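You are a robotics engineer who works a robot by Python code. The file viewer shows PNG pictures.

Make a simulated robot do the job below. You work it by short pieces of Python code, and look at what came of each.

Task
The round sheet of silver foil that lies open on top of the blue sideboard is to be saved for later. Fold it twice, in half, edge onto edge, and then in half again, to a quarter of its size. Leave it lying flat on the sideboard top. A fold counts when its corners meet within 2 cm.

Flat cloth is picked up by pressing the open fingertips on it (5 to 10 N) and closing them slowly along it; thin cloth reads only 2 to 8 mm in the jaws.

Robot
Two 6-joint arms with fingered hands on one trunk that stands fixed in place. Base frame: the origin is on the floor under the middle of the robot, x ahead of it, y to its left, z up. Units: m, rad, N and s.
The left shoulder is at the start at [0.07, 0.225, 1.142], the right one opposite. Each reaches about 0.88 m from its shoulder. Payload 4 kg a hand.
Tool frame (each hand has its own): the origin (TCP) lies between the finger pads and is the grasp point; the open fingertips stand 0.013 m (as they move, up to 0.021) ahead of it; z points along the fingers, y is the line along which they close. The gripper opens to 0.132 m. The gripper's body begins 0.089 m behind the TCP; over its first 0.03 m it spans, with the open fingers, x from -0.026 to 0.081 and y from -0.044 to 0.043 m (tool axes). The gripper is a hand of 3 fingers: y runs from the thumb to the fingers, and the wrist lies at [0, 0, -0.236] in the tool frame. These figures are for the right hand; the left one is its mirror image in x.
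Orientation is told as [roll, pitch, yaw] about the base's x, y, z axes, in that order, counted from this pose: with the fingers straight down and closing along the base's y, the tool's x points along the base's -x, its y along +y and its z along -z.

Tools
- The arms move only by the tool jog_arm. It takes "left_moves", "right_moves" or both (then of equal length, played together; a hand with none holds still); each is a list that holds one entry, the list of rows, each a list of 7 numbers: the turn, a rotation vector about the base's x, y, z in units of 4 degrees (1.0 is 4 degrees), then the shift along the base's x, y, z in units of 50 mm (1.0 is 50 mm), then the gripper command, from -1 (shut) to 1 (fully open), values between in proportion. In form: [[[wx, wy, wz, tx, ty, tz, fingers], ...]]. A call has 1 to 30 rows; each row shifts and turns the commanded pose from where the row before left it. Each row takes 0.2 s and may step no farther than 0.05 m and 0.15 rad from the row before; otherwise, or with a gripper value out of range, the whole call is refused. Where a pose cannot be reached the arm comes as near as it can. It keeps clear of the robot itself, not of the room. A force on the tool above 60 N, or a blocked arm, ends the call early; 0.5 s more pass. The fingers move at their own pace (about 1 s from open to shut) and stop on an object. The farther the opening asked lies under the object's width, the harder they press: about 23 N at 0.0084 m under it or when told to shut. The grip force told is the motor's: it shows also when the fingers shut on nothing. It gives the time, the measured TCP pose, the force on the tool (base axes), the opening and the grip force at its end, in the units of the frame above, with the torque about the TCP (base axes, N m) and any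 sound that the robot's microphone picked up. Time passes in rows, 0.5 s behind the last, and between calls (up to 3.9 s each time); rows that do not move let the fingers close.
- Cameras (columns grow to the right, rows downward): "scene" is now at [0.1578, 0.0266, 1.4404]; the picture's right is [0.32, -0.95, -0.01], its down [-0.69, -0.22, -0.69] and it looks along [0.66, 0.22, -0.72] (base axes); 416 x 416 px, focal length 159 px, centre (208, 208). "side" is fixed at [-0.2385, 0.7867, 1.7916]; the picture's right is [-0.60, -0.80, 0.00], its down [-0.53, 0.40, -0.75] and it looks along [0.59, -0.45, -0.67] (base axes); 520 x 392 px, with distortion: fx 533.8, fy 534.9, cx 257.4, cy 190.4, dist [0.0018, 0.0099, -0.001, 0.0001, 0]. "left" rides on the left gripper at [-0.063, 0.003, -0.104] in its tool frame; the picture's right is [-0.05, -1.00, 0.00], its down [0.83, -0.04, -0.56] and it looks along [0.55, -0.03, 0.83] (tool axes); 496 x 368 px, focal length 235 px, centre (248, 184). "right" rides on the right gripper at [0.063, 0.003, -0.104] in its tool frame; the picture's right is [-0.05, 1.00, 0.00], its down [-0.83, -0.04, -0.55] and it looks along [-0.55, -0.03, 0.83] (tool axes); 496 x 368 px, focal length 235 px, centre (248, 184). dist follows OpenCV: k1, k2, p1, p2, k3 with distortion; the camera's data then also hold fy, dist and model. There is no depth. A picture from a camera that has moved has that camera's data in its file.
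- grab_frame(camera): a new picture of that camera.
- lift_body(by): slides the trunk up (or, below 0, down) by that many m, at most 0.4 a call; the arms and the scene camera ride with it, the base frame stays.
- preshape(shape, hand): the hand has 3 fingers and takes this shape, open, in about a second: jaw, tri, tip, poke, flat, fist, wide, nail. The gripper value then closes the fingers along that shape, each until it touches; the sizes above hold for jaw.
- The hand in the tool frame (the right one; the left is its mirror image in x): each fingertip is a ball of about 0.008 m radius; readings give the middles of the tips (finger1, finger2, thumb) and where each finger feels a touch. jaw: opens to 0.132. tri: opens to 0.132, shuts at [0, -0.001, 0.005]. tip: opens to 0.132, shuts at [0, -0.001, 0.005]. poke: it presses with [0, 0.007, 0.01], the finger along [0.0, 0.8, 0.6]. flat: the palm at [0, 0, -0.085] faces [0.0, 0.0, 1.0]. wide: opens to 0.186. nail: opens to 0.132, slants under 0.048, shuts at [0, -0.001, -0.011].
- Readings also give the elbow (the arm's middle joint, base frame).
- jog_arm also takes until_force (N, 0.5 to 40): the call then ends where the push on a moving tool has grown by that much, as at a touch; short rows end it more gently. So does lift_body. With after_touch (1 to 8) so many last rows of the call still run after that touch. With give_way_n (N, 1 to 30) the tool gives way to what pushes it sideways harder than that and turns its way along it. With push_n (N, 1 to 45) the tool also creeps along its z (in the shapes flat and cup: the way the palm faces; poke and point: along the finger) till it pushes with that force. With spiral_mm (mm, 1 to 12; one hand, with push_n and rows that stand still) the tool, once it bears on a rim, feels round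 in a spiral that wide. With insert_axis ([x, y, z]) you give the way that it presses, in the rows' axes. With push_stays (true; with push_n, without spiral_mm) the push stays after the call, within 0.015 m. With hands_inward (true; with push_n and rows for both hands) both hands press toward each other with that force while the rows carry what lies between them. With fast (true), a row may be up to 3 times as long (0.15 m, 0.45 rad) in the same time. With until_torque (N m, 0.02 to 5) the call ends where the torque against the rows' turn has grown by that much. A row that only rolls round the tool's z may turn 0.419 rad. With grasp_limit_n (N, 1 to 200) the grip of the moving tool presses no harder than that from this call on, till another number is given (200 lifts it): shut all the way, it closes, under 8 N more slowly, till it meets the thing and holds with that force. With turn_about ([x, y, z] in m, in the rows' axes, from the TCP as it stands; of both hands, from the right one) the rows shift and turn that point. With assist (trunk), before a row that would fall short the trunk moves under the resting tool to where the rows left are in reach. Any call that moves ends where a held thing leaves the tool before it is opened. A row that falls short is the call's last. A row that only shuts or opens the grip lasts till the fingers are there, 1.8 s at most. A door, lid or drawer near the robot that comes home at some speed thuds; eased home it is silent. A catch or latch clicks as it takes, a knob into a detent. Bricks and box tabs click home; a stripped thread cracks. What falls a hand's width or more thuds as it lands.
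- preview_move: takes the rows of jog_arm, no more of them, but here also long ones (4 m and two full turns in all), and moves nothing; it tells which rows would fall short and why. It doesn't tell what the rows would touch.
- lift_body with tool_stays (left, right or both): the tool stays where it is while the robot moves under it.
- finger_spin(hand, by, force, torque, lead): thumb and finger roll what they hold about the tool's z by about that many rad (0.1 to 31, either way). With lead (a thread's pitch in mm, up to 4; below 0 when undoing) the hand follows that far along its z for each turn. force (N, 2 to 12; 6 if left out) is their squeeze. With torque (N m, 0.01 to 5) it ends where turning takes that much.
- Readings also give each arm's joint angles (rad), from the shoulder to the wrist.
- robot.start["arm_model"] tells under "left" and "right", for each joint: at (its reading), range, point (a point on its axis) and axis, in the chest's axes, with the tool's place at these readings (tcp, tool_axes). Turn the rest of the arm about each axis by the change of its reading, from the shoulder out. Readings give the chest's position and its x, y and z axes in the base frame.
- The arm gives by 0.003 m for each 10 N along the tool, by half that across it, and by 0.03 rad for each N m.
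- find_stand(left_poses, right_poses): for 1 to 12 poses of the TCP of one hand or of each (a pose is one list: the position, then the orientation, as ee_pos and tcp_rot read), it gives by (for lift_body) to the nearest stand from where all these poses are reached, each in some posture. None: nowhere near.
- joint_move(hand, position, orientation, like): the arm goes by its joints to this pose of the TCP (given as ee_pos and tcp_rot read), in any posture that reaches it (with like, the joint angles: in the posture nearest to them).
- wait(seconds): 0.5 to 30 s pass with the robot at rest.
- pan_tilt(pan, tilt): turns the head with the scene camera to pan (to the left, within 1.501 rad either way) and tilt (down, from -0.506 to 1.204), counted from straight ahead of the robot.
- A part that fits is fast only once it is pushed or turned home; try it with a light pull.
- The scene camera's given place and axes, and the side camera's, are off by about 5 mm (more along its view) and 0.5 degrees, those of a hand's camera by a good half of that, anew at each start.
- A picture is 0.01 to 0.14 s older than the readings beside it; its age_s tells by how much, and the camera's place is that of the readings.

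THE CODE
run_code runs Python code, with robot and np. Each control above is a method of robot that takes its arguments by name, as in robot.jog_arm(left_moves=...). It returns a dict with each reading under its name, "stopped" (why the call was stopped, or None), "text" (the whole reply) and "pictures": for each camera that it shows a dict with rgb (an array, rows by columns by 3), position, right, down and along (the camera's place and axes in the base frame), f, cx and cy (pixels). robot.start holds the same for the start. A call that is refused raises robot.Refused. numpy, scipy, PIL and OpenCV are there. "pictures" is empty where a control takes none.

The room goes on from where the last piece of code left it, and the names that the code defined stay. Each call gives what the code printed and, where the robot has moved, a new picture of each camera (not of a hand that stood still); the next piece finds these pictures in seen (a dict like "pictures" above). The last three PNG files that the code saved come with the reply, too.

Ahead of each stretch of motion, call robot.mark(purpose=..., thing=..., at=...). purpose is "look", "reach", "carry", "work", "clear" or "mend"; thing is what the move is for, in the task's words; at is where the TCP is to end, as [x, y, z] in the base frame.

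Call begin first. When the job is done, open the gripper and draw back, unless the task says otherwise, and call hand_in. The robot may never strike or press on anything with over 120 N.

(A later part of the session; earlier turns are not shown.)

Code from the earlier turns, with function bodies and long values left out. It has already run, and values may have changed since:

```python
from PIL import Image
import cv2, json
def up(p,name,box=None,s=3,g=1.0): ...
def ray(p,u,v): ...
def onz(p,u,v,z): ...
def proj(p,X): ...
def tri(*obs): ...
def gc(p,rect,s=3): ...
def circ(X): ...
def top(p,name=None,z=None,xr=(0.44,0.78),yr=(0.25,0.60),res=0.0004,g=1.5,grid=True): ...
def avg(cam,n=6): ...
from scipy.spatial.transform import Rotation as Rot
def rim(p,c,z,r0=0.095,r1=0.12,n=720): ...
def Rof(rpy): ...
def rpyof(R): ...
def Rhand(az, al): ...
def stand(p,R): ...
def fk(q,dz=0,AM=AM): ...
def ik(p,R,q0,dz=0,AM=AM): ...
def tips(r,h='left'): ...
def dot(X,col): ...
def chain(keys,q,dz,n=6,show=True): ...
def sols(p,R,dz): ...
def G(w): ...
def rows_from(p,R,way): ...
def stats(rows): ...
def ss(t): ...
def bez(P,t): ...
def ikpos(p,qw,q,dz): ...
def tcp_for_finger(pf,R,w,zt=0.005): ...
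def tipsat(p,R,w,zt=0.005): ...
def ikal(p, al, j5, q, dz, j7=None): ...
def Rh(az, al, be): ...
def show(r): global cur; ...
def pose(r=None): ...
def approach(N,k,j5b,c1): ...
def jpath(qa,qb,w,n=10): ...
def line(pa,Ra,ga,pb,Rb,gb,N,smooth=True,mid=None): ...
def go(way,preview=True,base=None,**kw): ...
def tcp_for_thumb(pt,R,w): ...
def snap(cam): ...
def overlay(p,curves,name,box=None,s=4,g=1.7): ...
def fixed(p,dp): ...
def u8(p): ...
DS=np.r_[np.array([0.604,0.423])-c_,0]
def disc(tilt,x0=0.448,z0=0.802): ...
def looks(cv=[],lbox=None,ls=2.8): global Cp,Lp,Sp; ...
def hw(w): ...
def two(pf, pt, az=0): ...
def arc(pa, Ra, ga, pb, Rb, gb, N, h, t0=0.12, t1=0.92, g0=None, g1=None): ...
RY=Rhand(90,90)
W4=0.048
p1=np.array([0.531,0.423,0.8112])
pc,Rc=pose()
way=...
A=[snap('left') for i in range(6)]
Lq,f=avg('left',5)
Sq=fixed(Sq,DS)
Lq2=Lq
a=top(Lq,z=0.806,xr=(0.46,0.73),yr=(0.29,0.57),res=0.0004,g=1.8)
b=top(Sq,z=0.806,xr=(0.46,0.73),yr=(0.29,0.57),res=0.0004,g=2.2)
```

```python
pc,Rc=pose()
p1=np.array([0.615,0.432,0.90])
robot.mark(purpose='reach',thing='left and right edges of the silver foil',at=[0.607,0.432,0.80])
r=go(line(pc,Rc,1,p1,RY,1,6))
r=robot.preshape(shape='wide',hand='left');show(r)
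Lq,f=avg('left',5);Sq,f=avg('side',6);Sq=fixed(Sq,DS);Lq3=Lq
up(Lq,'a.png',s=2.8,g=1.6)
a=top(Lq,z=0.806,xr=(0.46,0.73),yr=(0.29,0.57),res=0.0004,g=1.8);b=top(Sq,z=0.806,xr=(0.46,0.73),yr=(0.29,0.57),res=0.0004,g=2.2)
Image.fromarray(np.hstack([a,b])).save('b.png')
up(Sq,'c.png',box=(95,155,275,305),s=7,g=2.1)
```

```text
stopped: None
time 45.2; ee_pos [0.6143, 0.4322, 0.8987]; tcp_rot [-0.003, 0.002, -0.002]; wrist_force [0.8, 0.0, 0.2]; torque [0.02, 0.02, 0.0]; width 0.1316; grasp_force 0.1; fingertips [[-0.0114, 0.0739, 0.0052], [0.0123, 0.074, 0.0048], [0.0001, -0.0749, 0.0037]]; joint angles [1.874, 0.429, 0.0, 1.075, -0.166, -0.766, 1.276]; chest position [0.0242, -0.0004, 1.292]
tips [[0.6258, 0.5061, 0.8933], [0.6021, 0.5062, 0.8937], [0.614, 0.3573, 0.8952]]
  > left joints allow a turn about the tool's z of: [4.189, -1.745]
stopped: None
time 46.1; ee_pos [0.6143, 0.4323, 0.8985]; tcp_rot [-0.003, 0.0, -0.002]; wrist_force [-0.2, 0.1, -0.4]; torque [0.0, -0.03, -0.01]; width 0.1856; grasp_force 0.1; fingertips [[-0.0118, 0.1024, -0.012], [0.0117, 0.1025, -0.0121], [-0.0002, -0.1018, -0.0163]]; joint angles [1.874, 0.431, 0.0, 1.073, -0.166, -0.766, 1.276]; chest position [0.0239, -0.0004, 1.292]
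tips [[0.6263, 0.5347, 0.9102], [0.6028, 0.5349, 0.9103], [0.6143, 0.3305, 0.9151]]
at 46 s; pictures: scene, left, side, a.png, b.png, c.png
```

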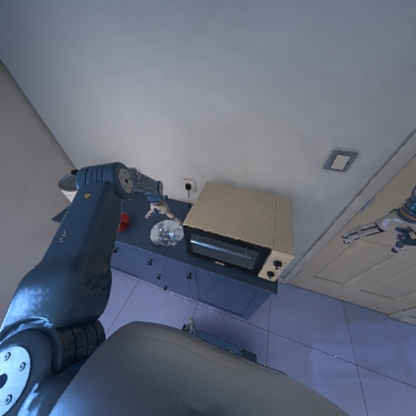

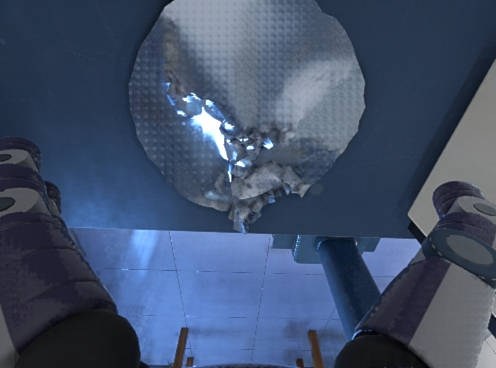

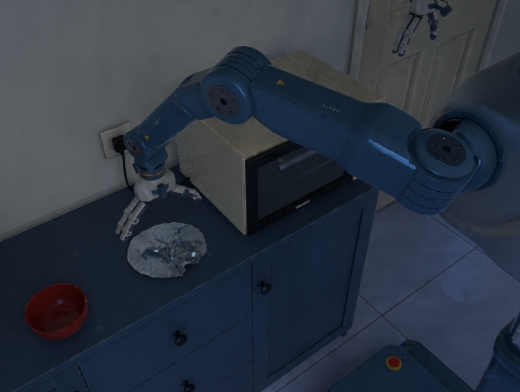

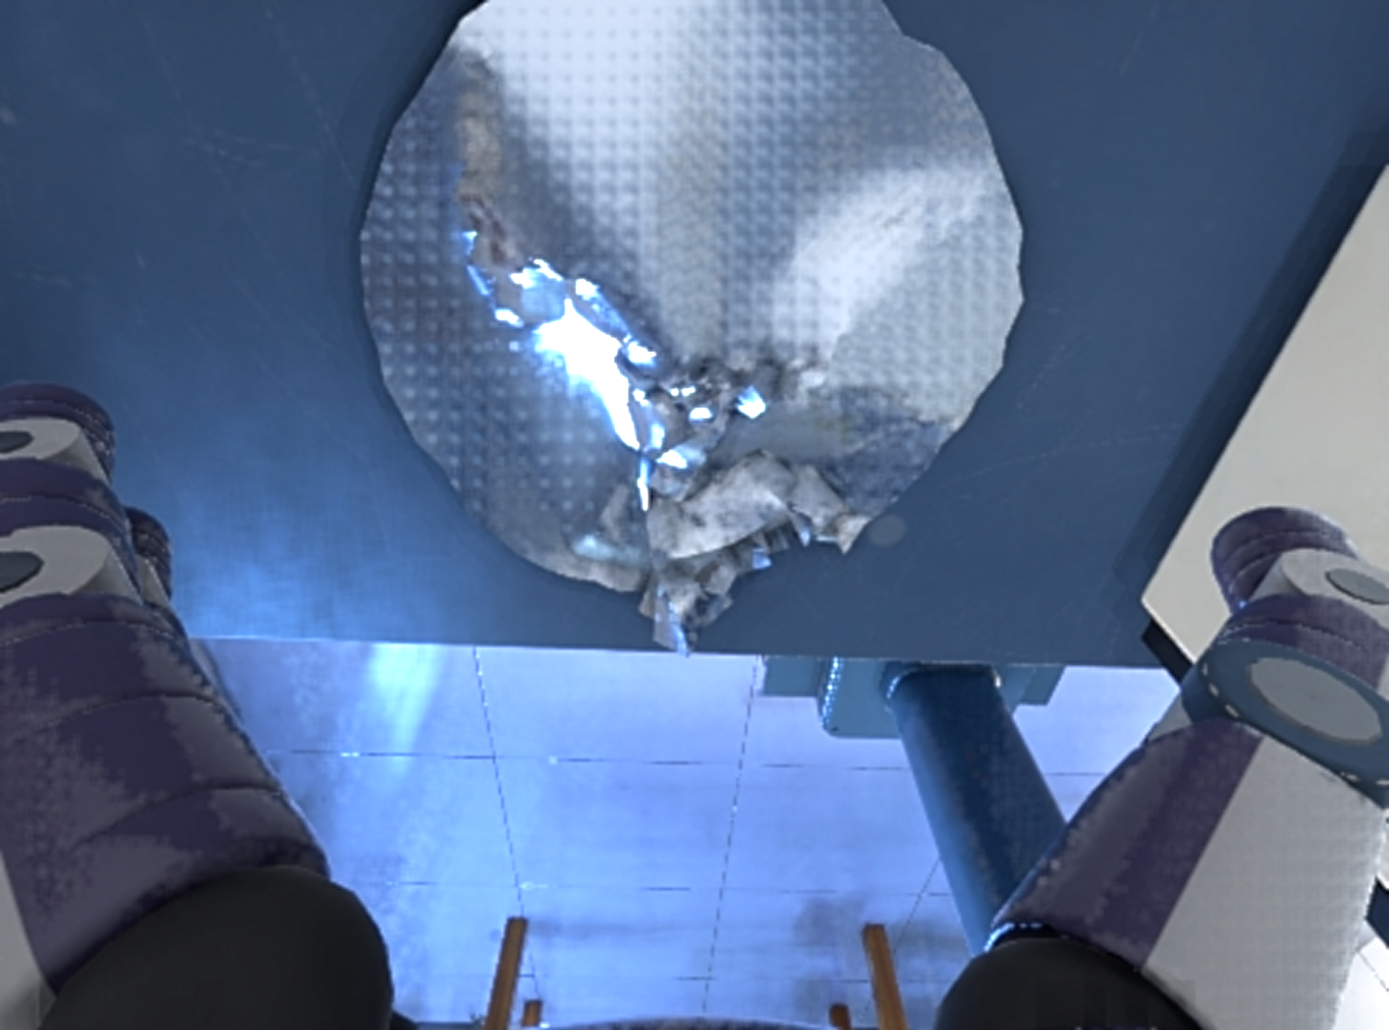

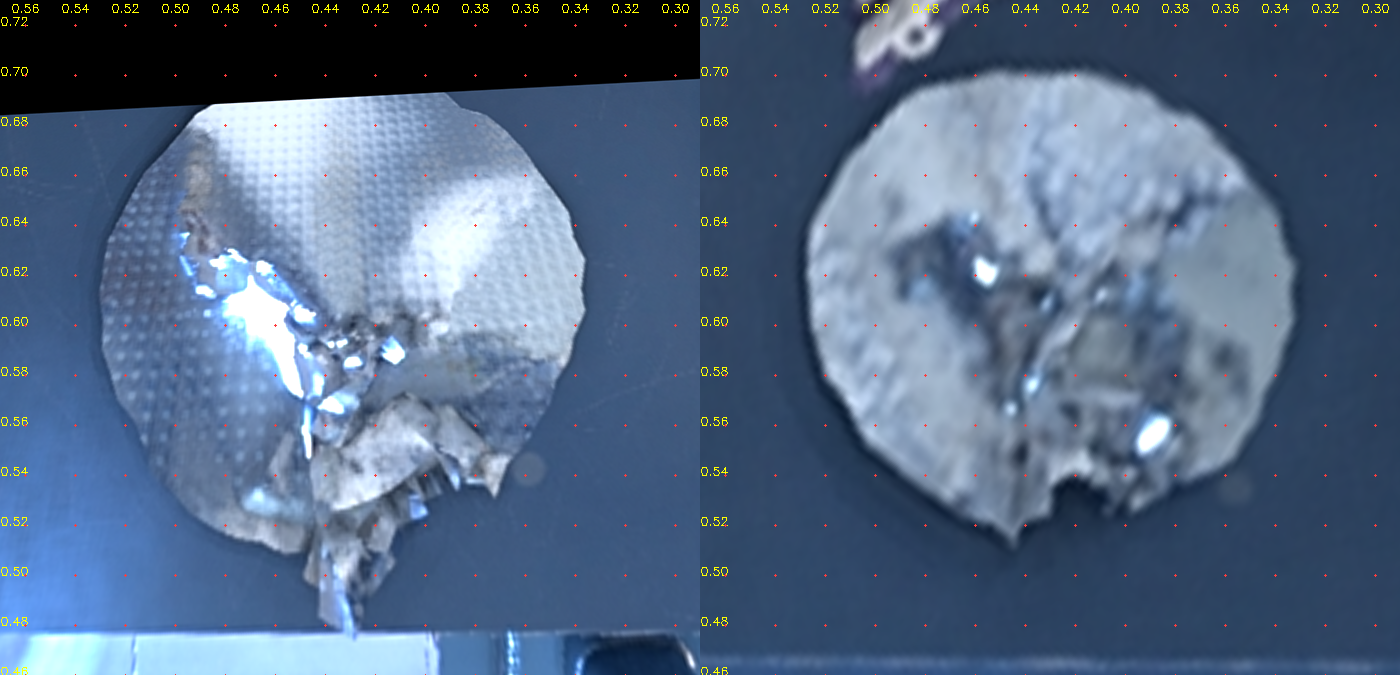

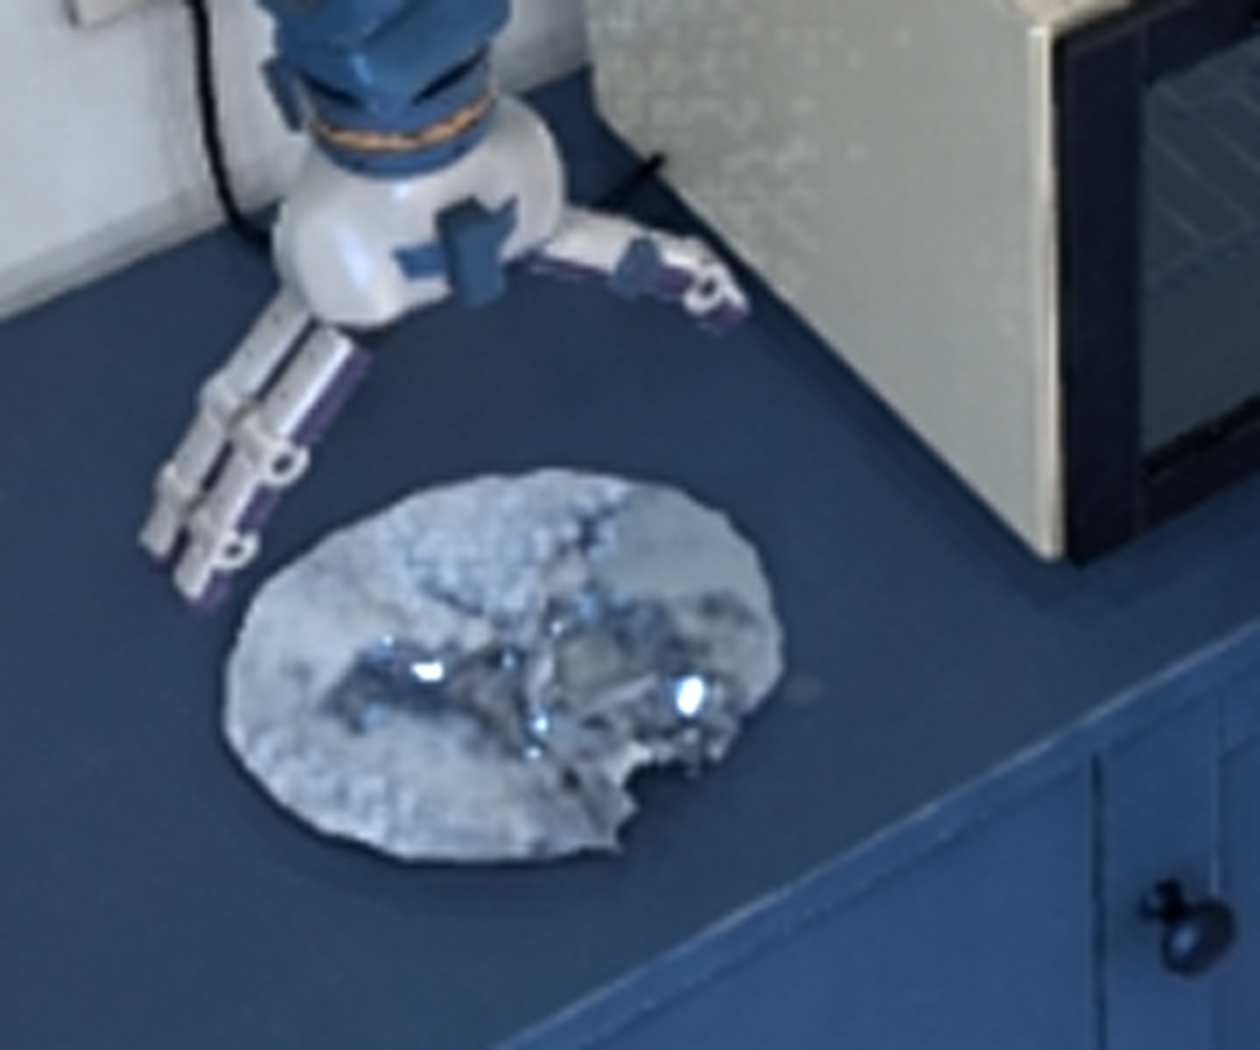

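```python
pairs={'near peak':((697,830),(688,655)),'near left corner':((612,768),(641,607)),'slab left':((650,638),(667,557)),'slab right':((880,552),(790,505)),'slab top':((835,452),(762,451)),'right spike':((990,658),(846,553)),'right rim a':((1322,130),(1022,300)),'right rim b':((1280,280),(1003,363)),'right rim c':((1172,435),(955,432)),'centre glint':((708,315),(701,413)),'glint2':((785,320),(750,402)),'left rim':((295,580),(487,532))}
for k,(a,b) in pairs.items():
    X,e=tri((Lq2,80+a[0]/4.5,a[1]/4.5),(Lq3,b[0]/2.8,b[1]/2.8));print(k,np.round(X,3),np.round(e[0],4))
print(tri((Lq3,701/2.8,413/2.8),(Sq,95+555/7,155+627/7)),tri((Lq3,688/2.8,655/2.8),(Sq,95+630/7,155+768/7)))
up(Lq3,'a.png',box=(120,0,380,245),s=5,g=1.9)
```

```text
near peak [0.505 0.429 0.835] 0.0001
near left corner [0.502 0.448 0.808] 0.0005
slab left [0.54  0.438 0.825] 0.0004
slab right [0.553 0.396 0.809] 0.0001
slab top [0.568 0.406 0.798] 0.0005
right spike [0.53  0.37  0.805] 0.0005
right rim a [0.624 0.33  0.796] 0.001
right rim b [0.601 0.326 0.789] 0.0008
right rim c [0.572 0.335 0.784] 0.001
centre glint [0.595 0.429 0.827] 0.0001
glint2 [0.594 0.415 0.816] 0.0014
left rim [0.551 0.497 0.832] 0.0019
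(array([0.59313631, 0.4238598 , 0.82735419]), [0.0056417043210156195, 0.0056417043210156195]) (array([0.51176107, 0.43223383, 0.84071522]), [0.003298496653820636, 0.0032984966538205044])
at 46 s; pictures: a.png
```

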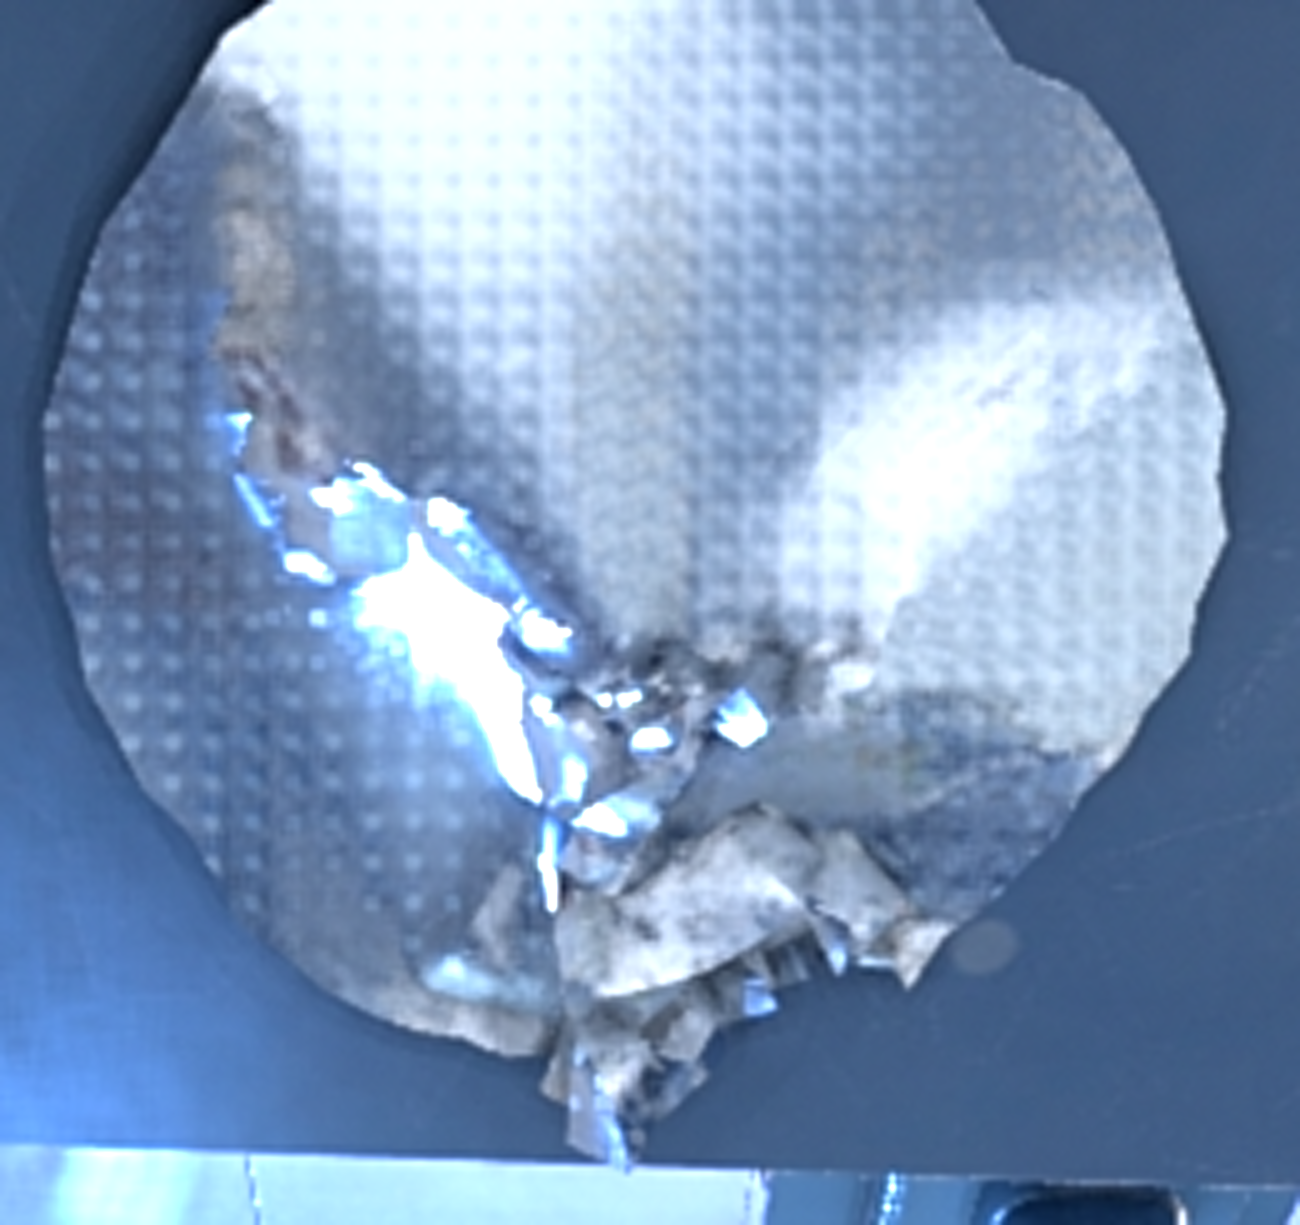

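```python
def GW(w): return float(np.clip(w/0.093-1,-1,1))
pc,Rc=pose()
RW=Rot.from_euler('x',0.016).as_matrix()@RY
p1=np.array([0.601,0.4315,0.819])
r=go(line(pc,Rc,1,p1,RW,GW(0.171),8))
looks()
```

```text
stopped: None
time 48.2; ee_pos [0.6012, 0.4318, 0.8182]; tcp_rot [0.022, 0.006, 0.004]; wrist_force [-0.2, 0.5, 0.1]; torque [-0.02, -0.01, 0.01]; width 0.1712; grasp_force 0.0; fingertips [[-0.0126, 0.0948, -0.0086], [0.0112, 0.0946, -0.0067], [-0.0006, -0.0954, -0.0093]]; joint angles [1.669, 0.396, 0.0, 0.969, -0.082, -0.675, 1.246]; chest position [0.024, -0.0004, 1.292]
tips [[0.6135, 0.5264, 0.8288], [0.5897, 0.5262, 0.827], [0.6022, 0.3362, 0.8254]]
  > left joints allow a turn about the tool's z of: [4.189, -1.745]
at 48 s; pictures: scene, left, side, a.png, b.png, c.png
```

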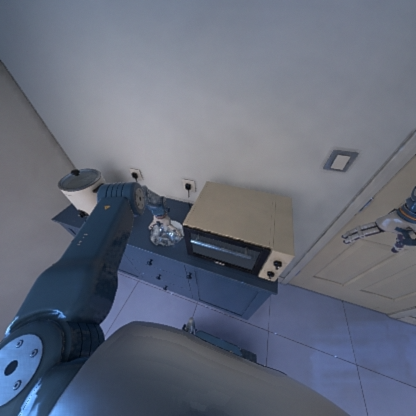

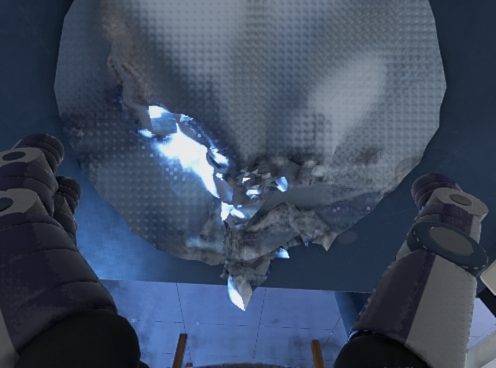

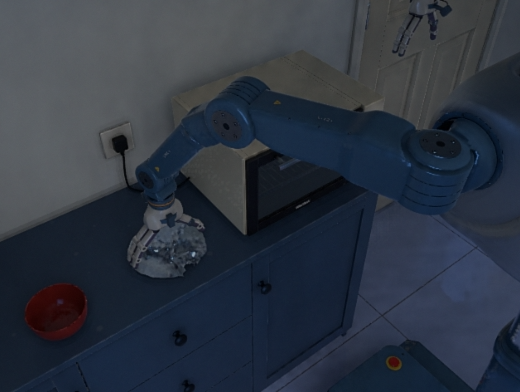

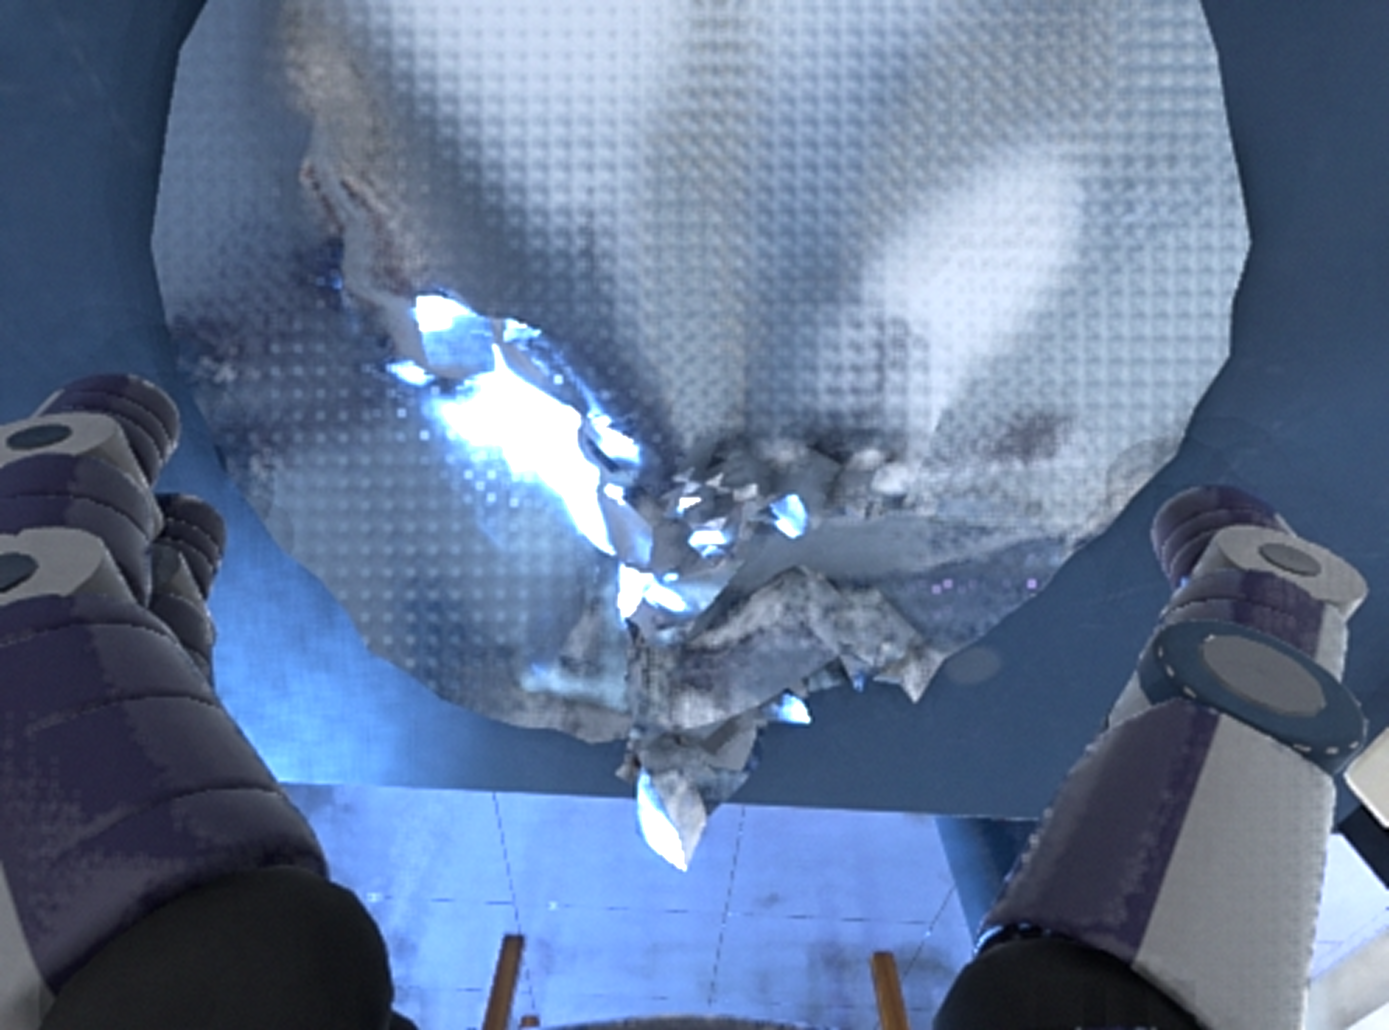

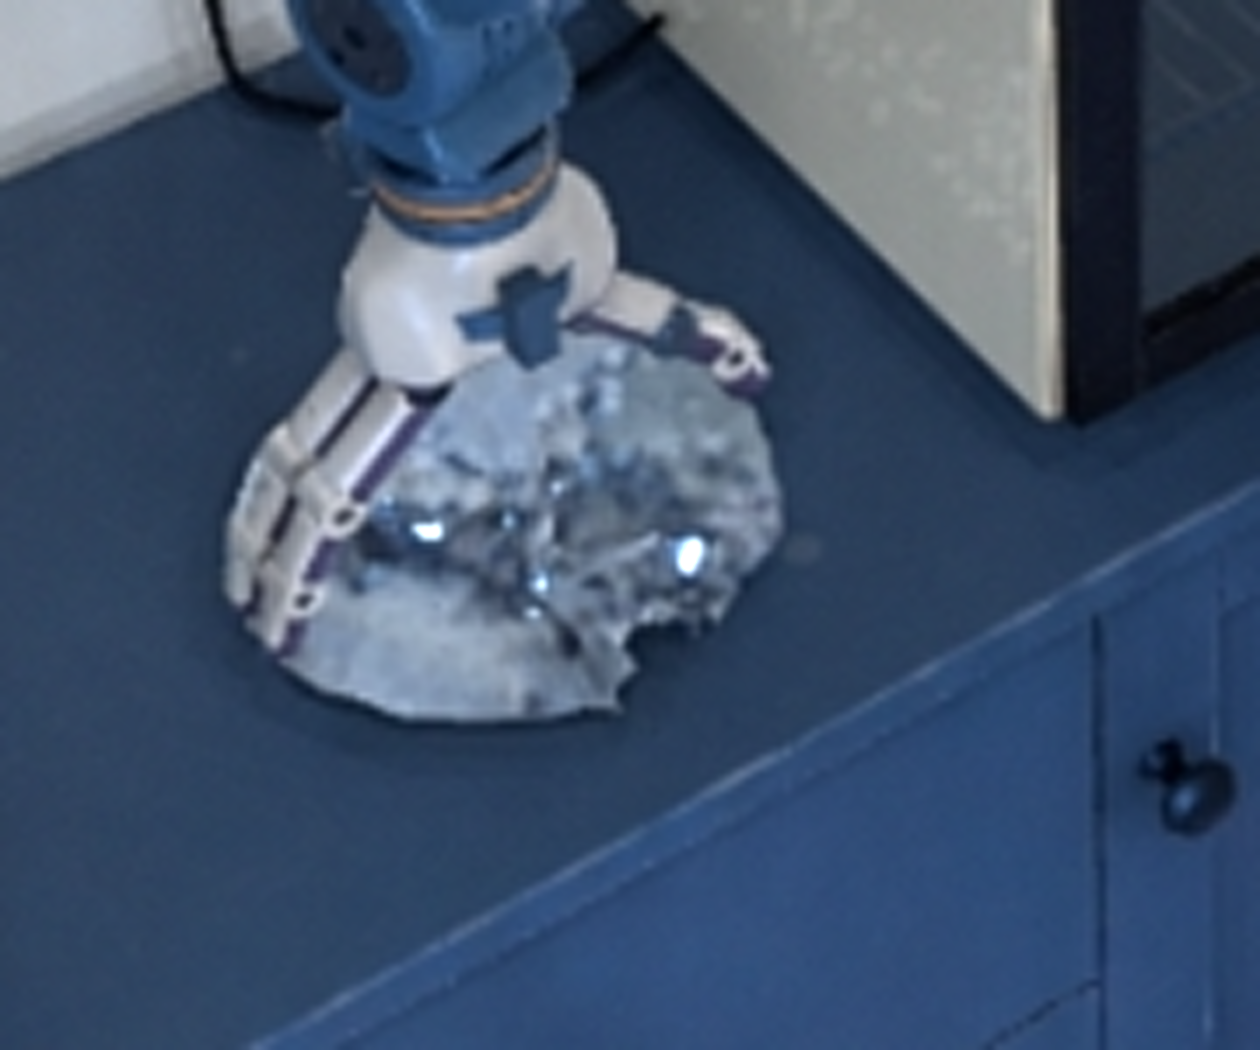

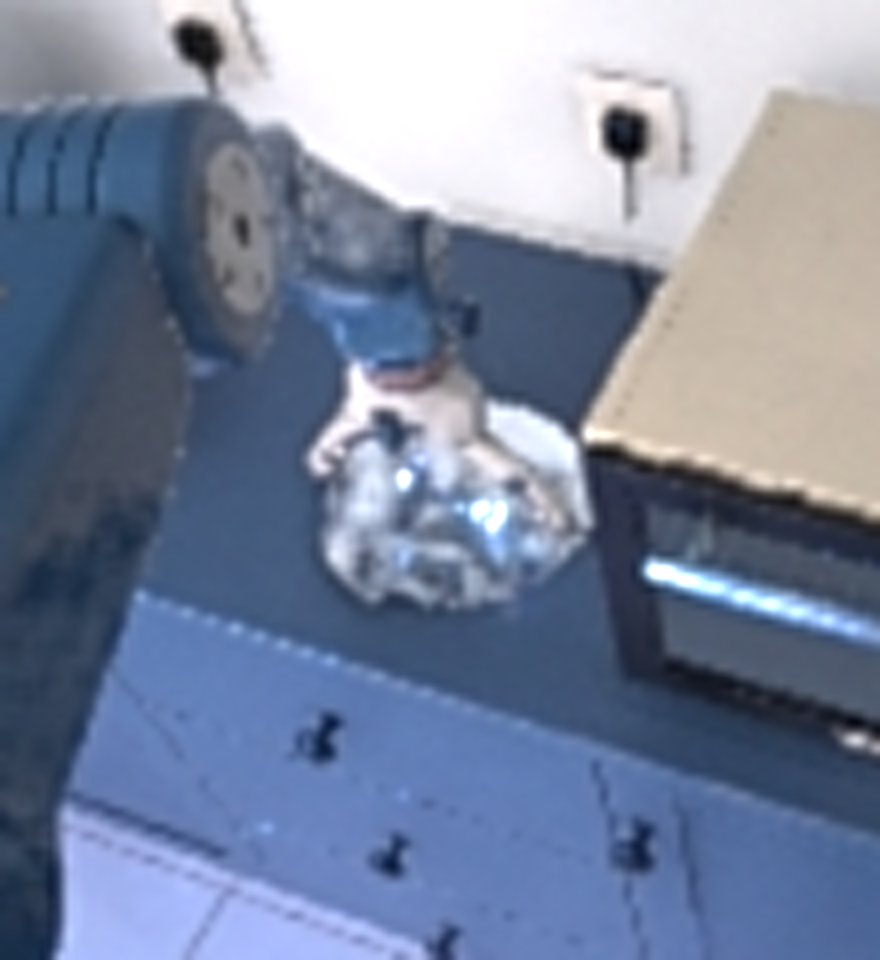

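```python
Lq4,f=avg('left',4)
def topm(p,z,pts,**kw):
    xr=kw.get('xr',(0.46,0.73));yr=kw.get('yr',(0.29,0.57));res=kw.get('res',0.0004)
    im=top(p,z=z,xr=xr,yr=yr,res=res,g=kw.get('g',1.8))
    for q in pts: cv2.circle(im,(int((yr[1]-q[1])/res),int((xr[1]-q[0])/res)),int(0.008/res),(255,0,0),1)
    return im
for z in (0.804,0.810):
    Image.fromarray(np.hstack([topm(Lq4,z,tips(cur)),topm(Lq3,z,tips(cur))])).save('a.png' if z<0.805 else 'b.png')
```

```text
at 48 s; pictures: a.png, b.png
```

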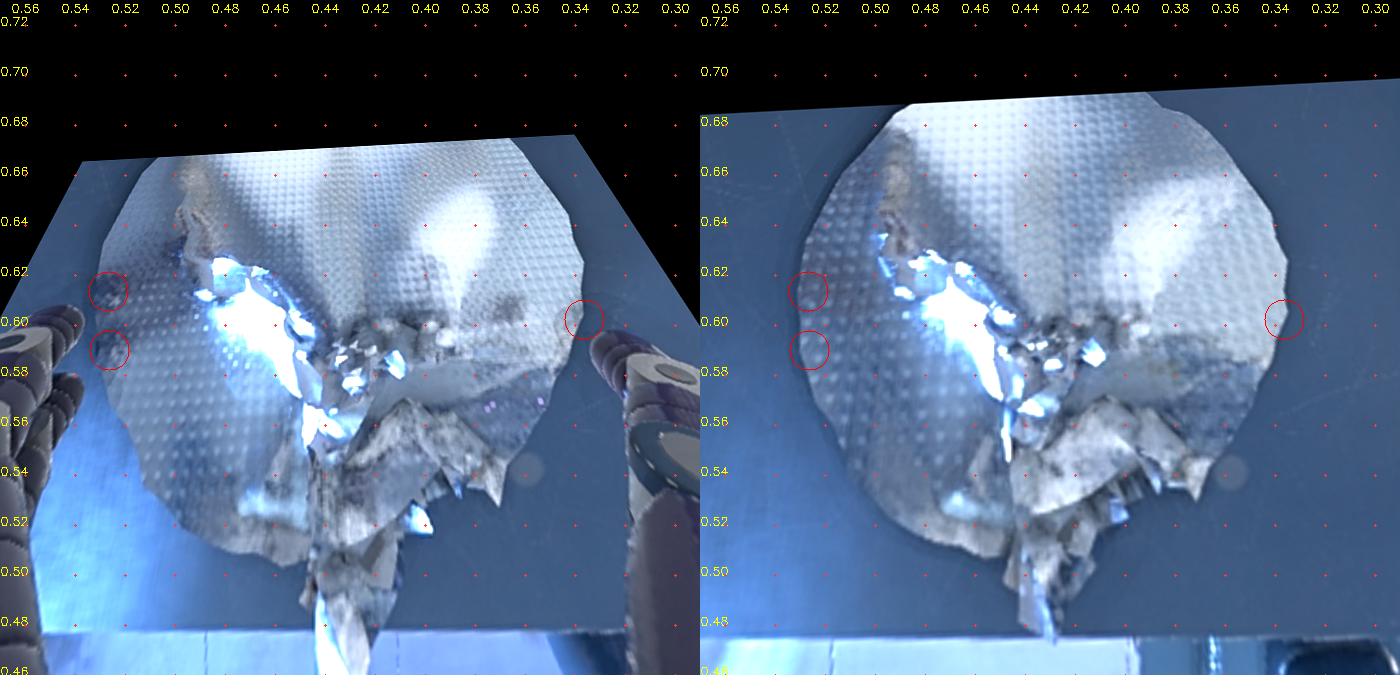

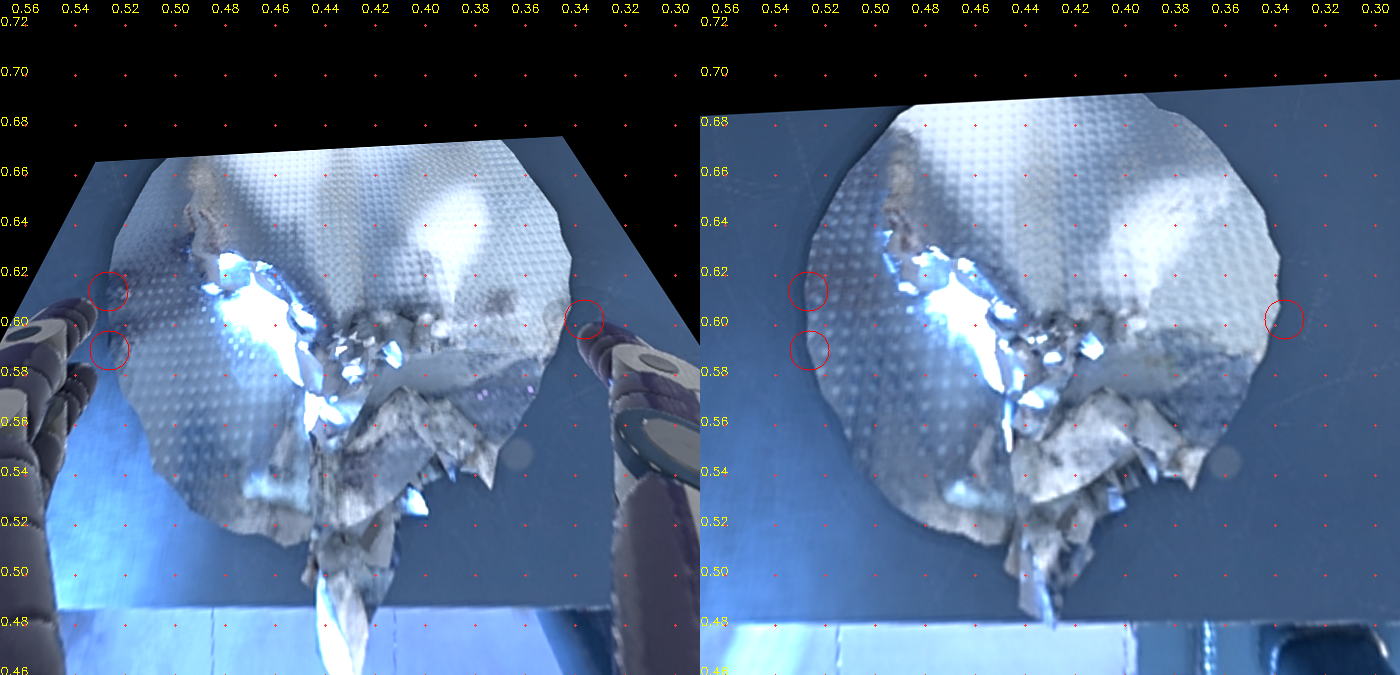

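```python
pc,Rc=pose()
def ztw(w): return float(np.interp(w,[0.0,0.12,0.132,0.14,0.15,0.16,0.171,0.186],[0.005,0.005,0.0045,0.0025,-0.0005,-0.0038,-0.0085,-0.014]))
RW=Rot.from_euler('x',0.008).as_matrix()@RY
ZC=0.8088
def sq(w,x=0.602,y=0.433,R=None,z=None): return (np.array([x,y,(z or ZC)+ztw(w)]),RW if R is None else R,GW(w))
robot.mark(purpose='work',thing='silver foil: first fold, left edge to right edge',at=[0.602,0.433,0.814])
p1=sq(0.171)[0]
way=line(pc,Rc,GW(0.171),p1,RW,GW(0.171),5)+[sq(0.171)]+[sq(w) for w in np.linspace(0.171,0.135,10)[1:]]
r=go(way)
looks()
```

```text
stopped: None
time 52.3; ee_pos [0.6015, 0.4333, 0.8123]; tcp_rot [0.009, -0.002, -0.007]; wrist_force [1.3, 0.3, 1.4]; torque [-0.07, -0.01, 0.02]; width 0.1344; grasp_force 0.1; fingertips [[-0.0121, 0.0749, 0.0044], [0.012, 0.0763, 0.0036], [0.0003, -0.0766, 0.003]]; joint angles [1.648, 0.398, 0.0, 0.942, -0.045, -0.674, 1.206]; chest position [0.0237, -0.0006, 1.292]
tips [[0.6141, 0.5081, 0.8086], [0.59, 0.5097, 0.8094], [0.6007, 0.3567, 0.8086]]
  > left joints allow a turn about the tool's z of: [4.189, -1.745]
at 52 s; pictures: scene, left, side, a.png, b.png, c.png
```

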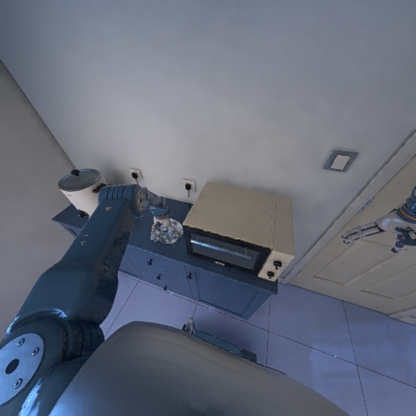

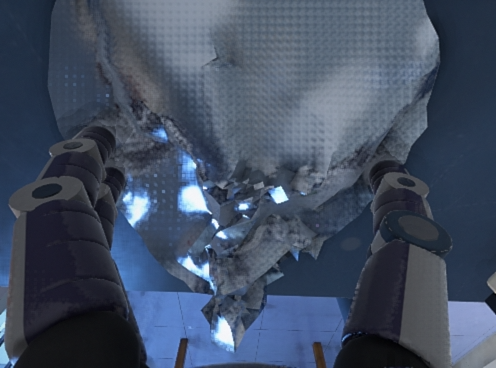

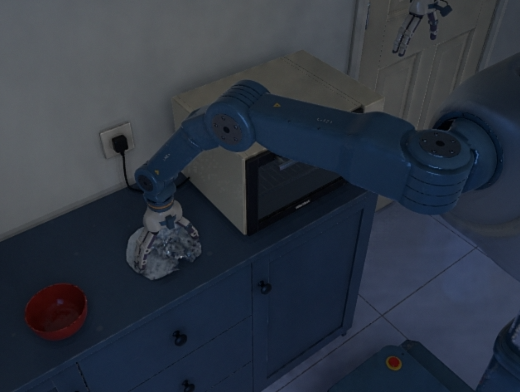

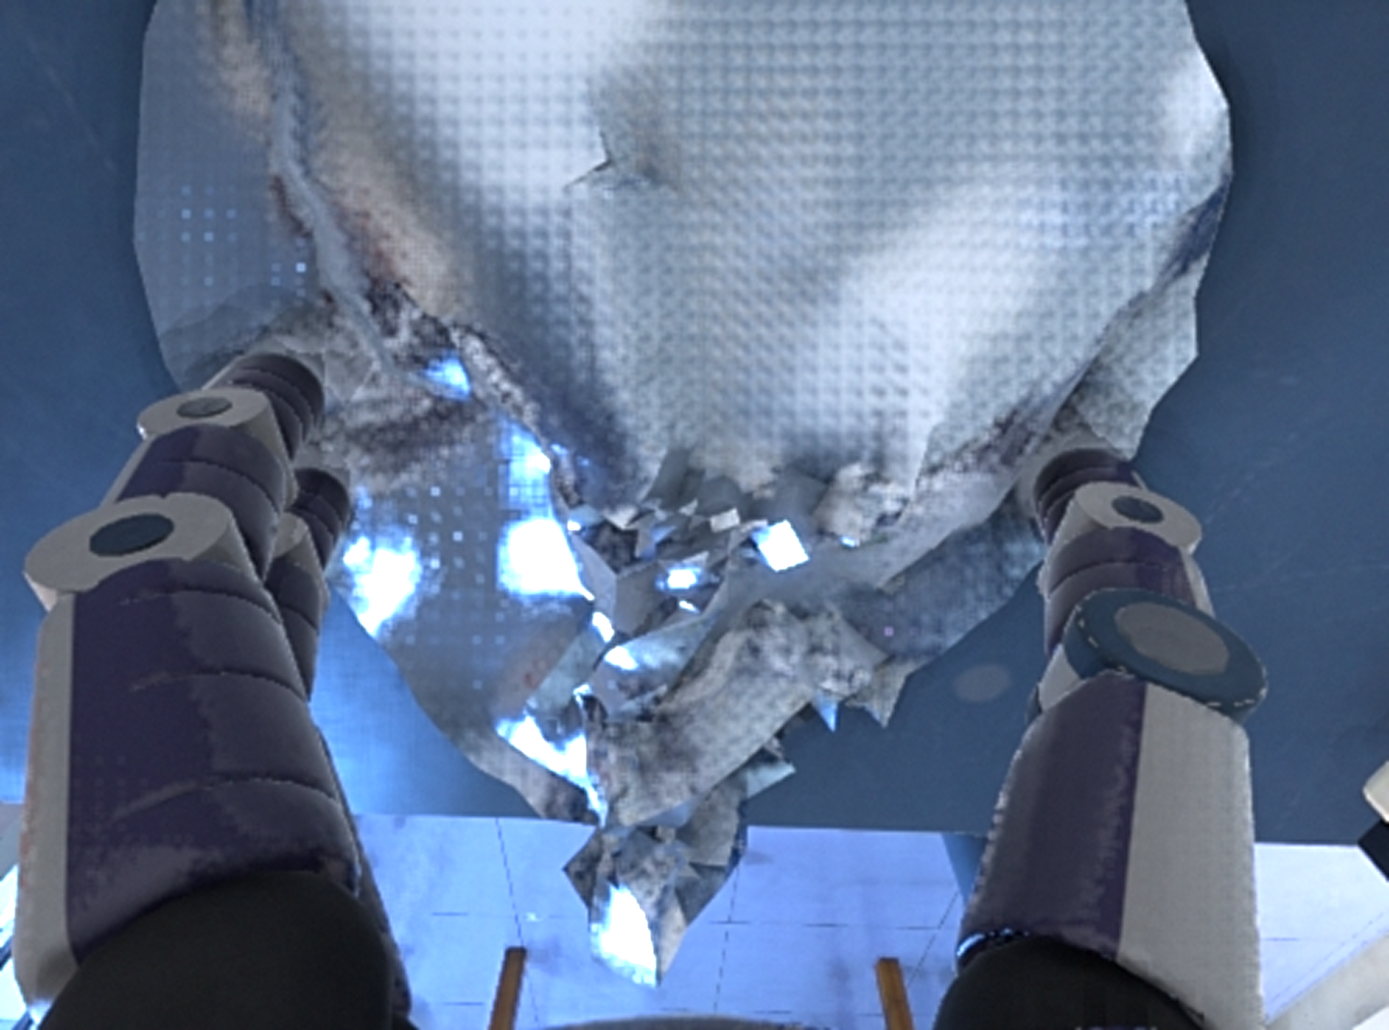

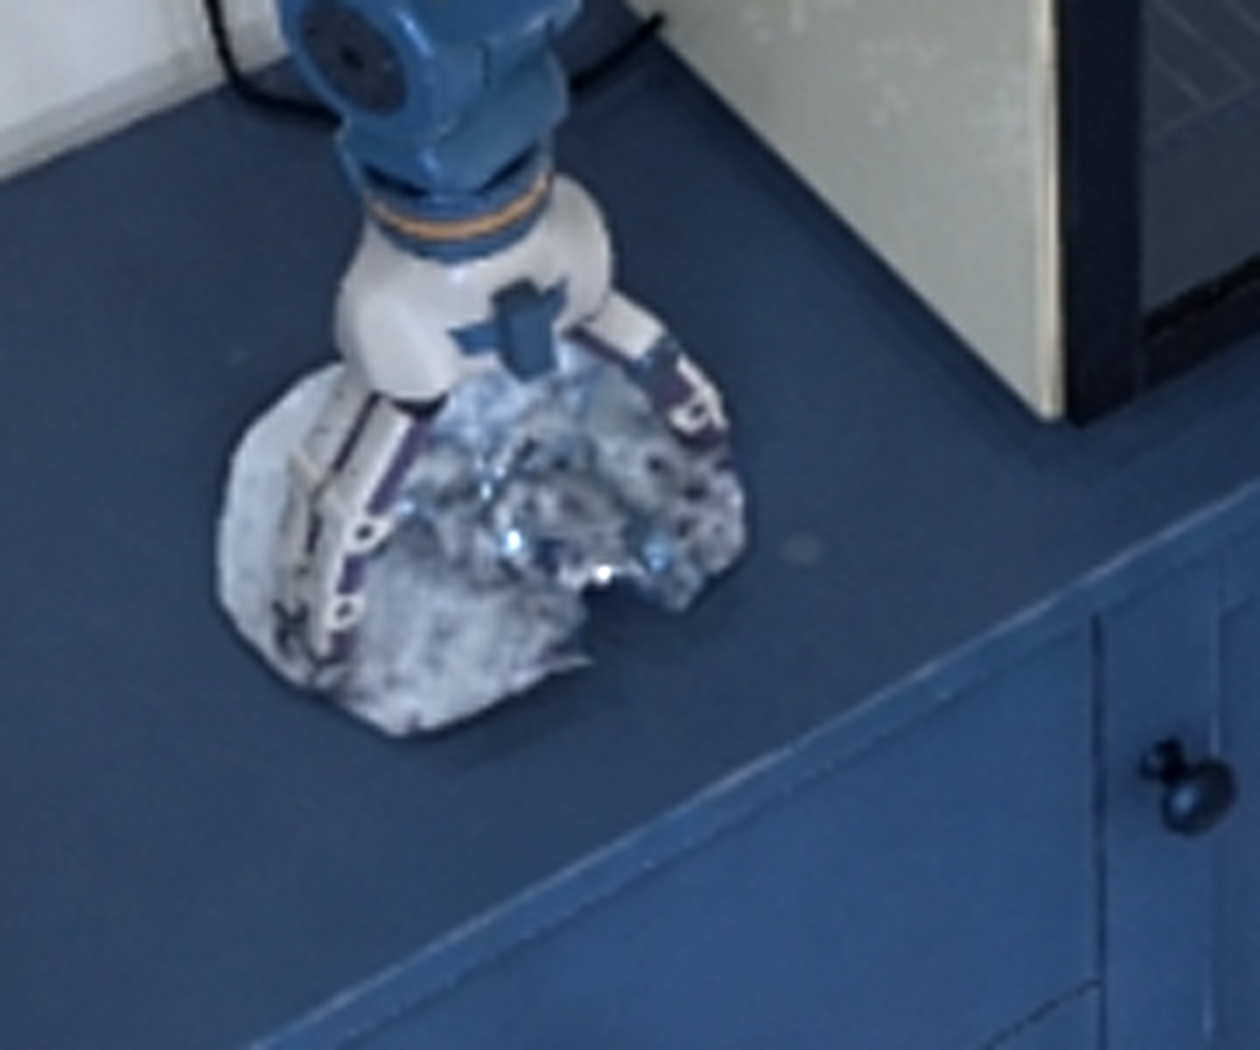

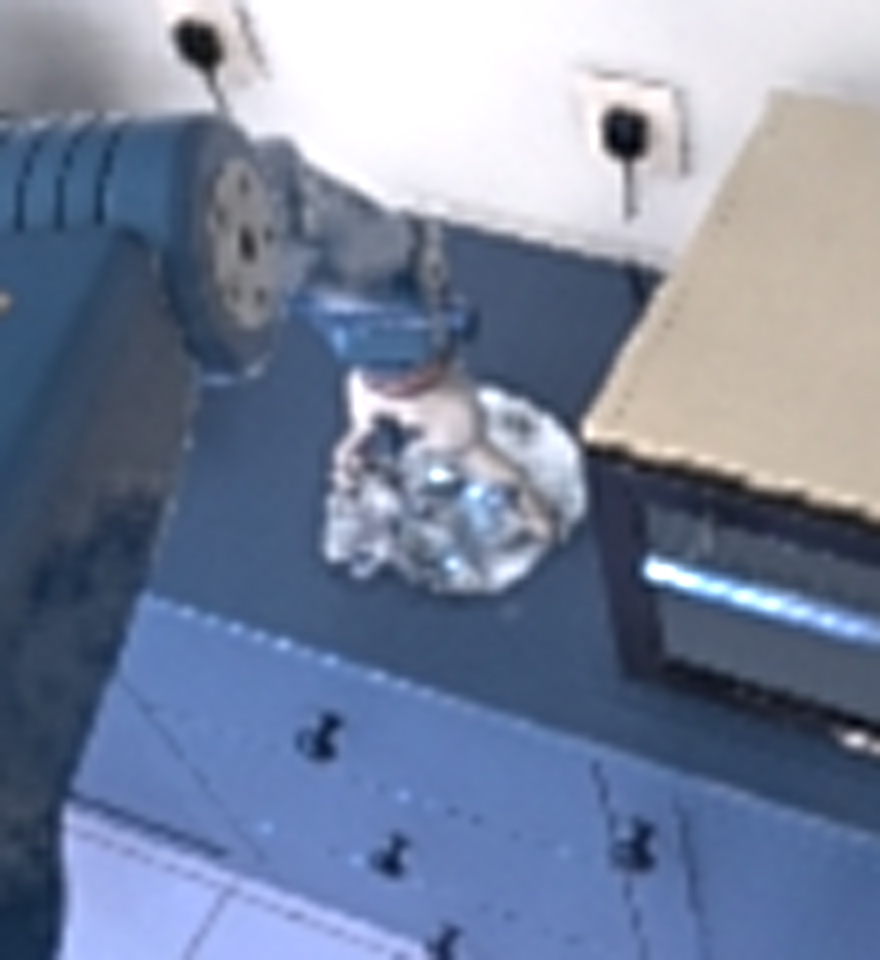

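```python
Lq5,f=avg('left',5);Sq,f=avg('side',8);Sq=fixed(Sq,DS);Cq,f=avg('scene',8)
Image.fromarray(np.hstack([topm(Lq5,0.804,tips(cur)),topm(Sq,0.804,tips(cur),g=2.2)])).save('a.png')
up(Sq,'b.png',box=(115,215,215,290),s=13,g=2.4)
up(Cq,'c.png',box=(140,205,195,255),s=20,g=1.4)
print('near peak',tri((Lq5,657/2.8,985/2.8),(Sq,95+600/7,175+580/7)))
print('right spike',tri((Lq5,886/2.8,726/2.8),(Sq,95+682/7,175+612/7)))
print('near-left corner',tri((Lq5,565/2.8,868/2.8),(Sq,95+592/7,175+658/7)))
```

```text
near peak (array([0.51846123, 0.43826149, 0.86240982]), [0.0024811265889058023, 0.002481126588905631])
right spike (array([0.53521507, 0.39419695, 0.80973825]), [0.011223811506487153, 0.011223811506487054])
near-left corner (array([0.51062394, 0.45494888, 0.83831622]), [0.003467857199499404, 0.0034678571994992873])
at 52 s; pictures: a.png, b.png, c.png
```

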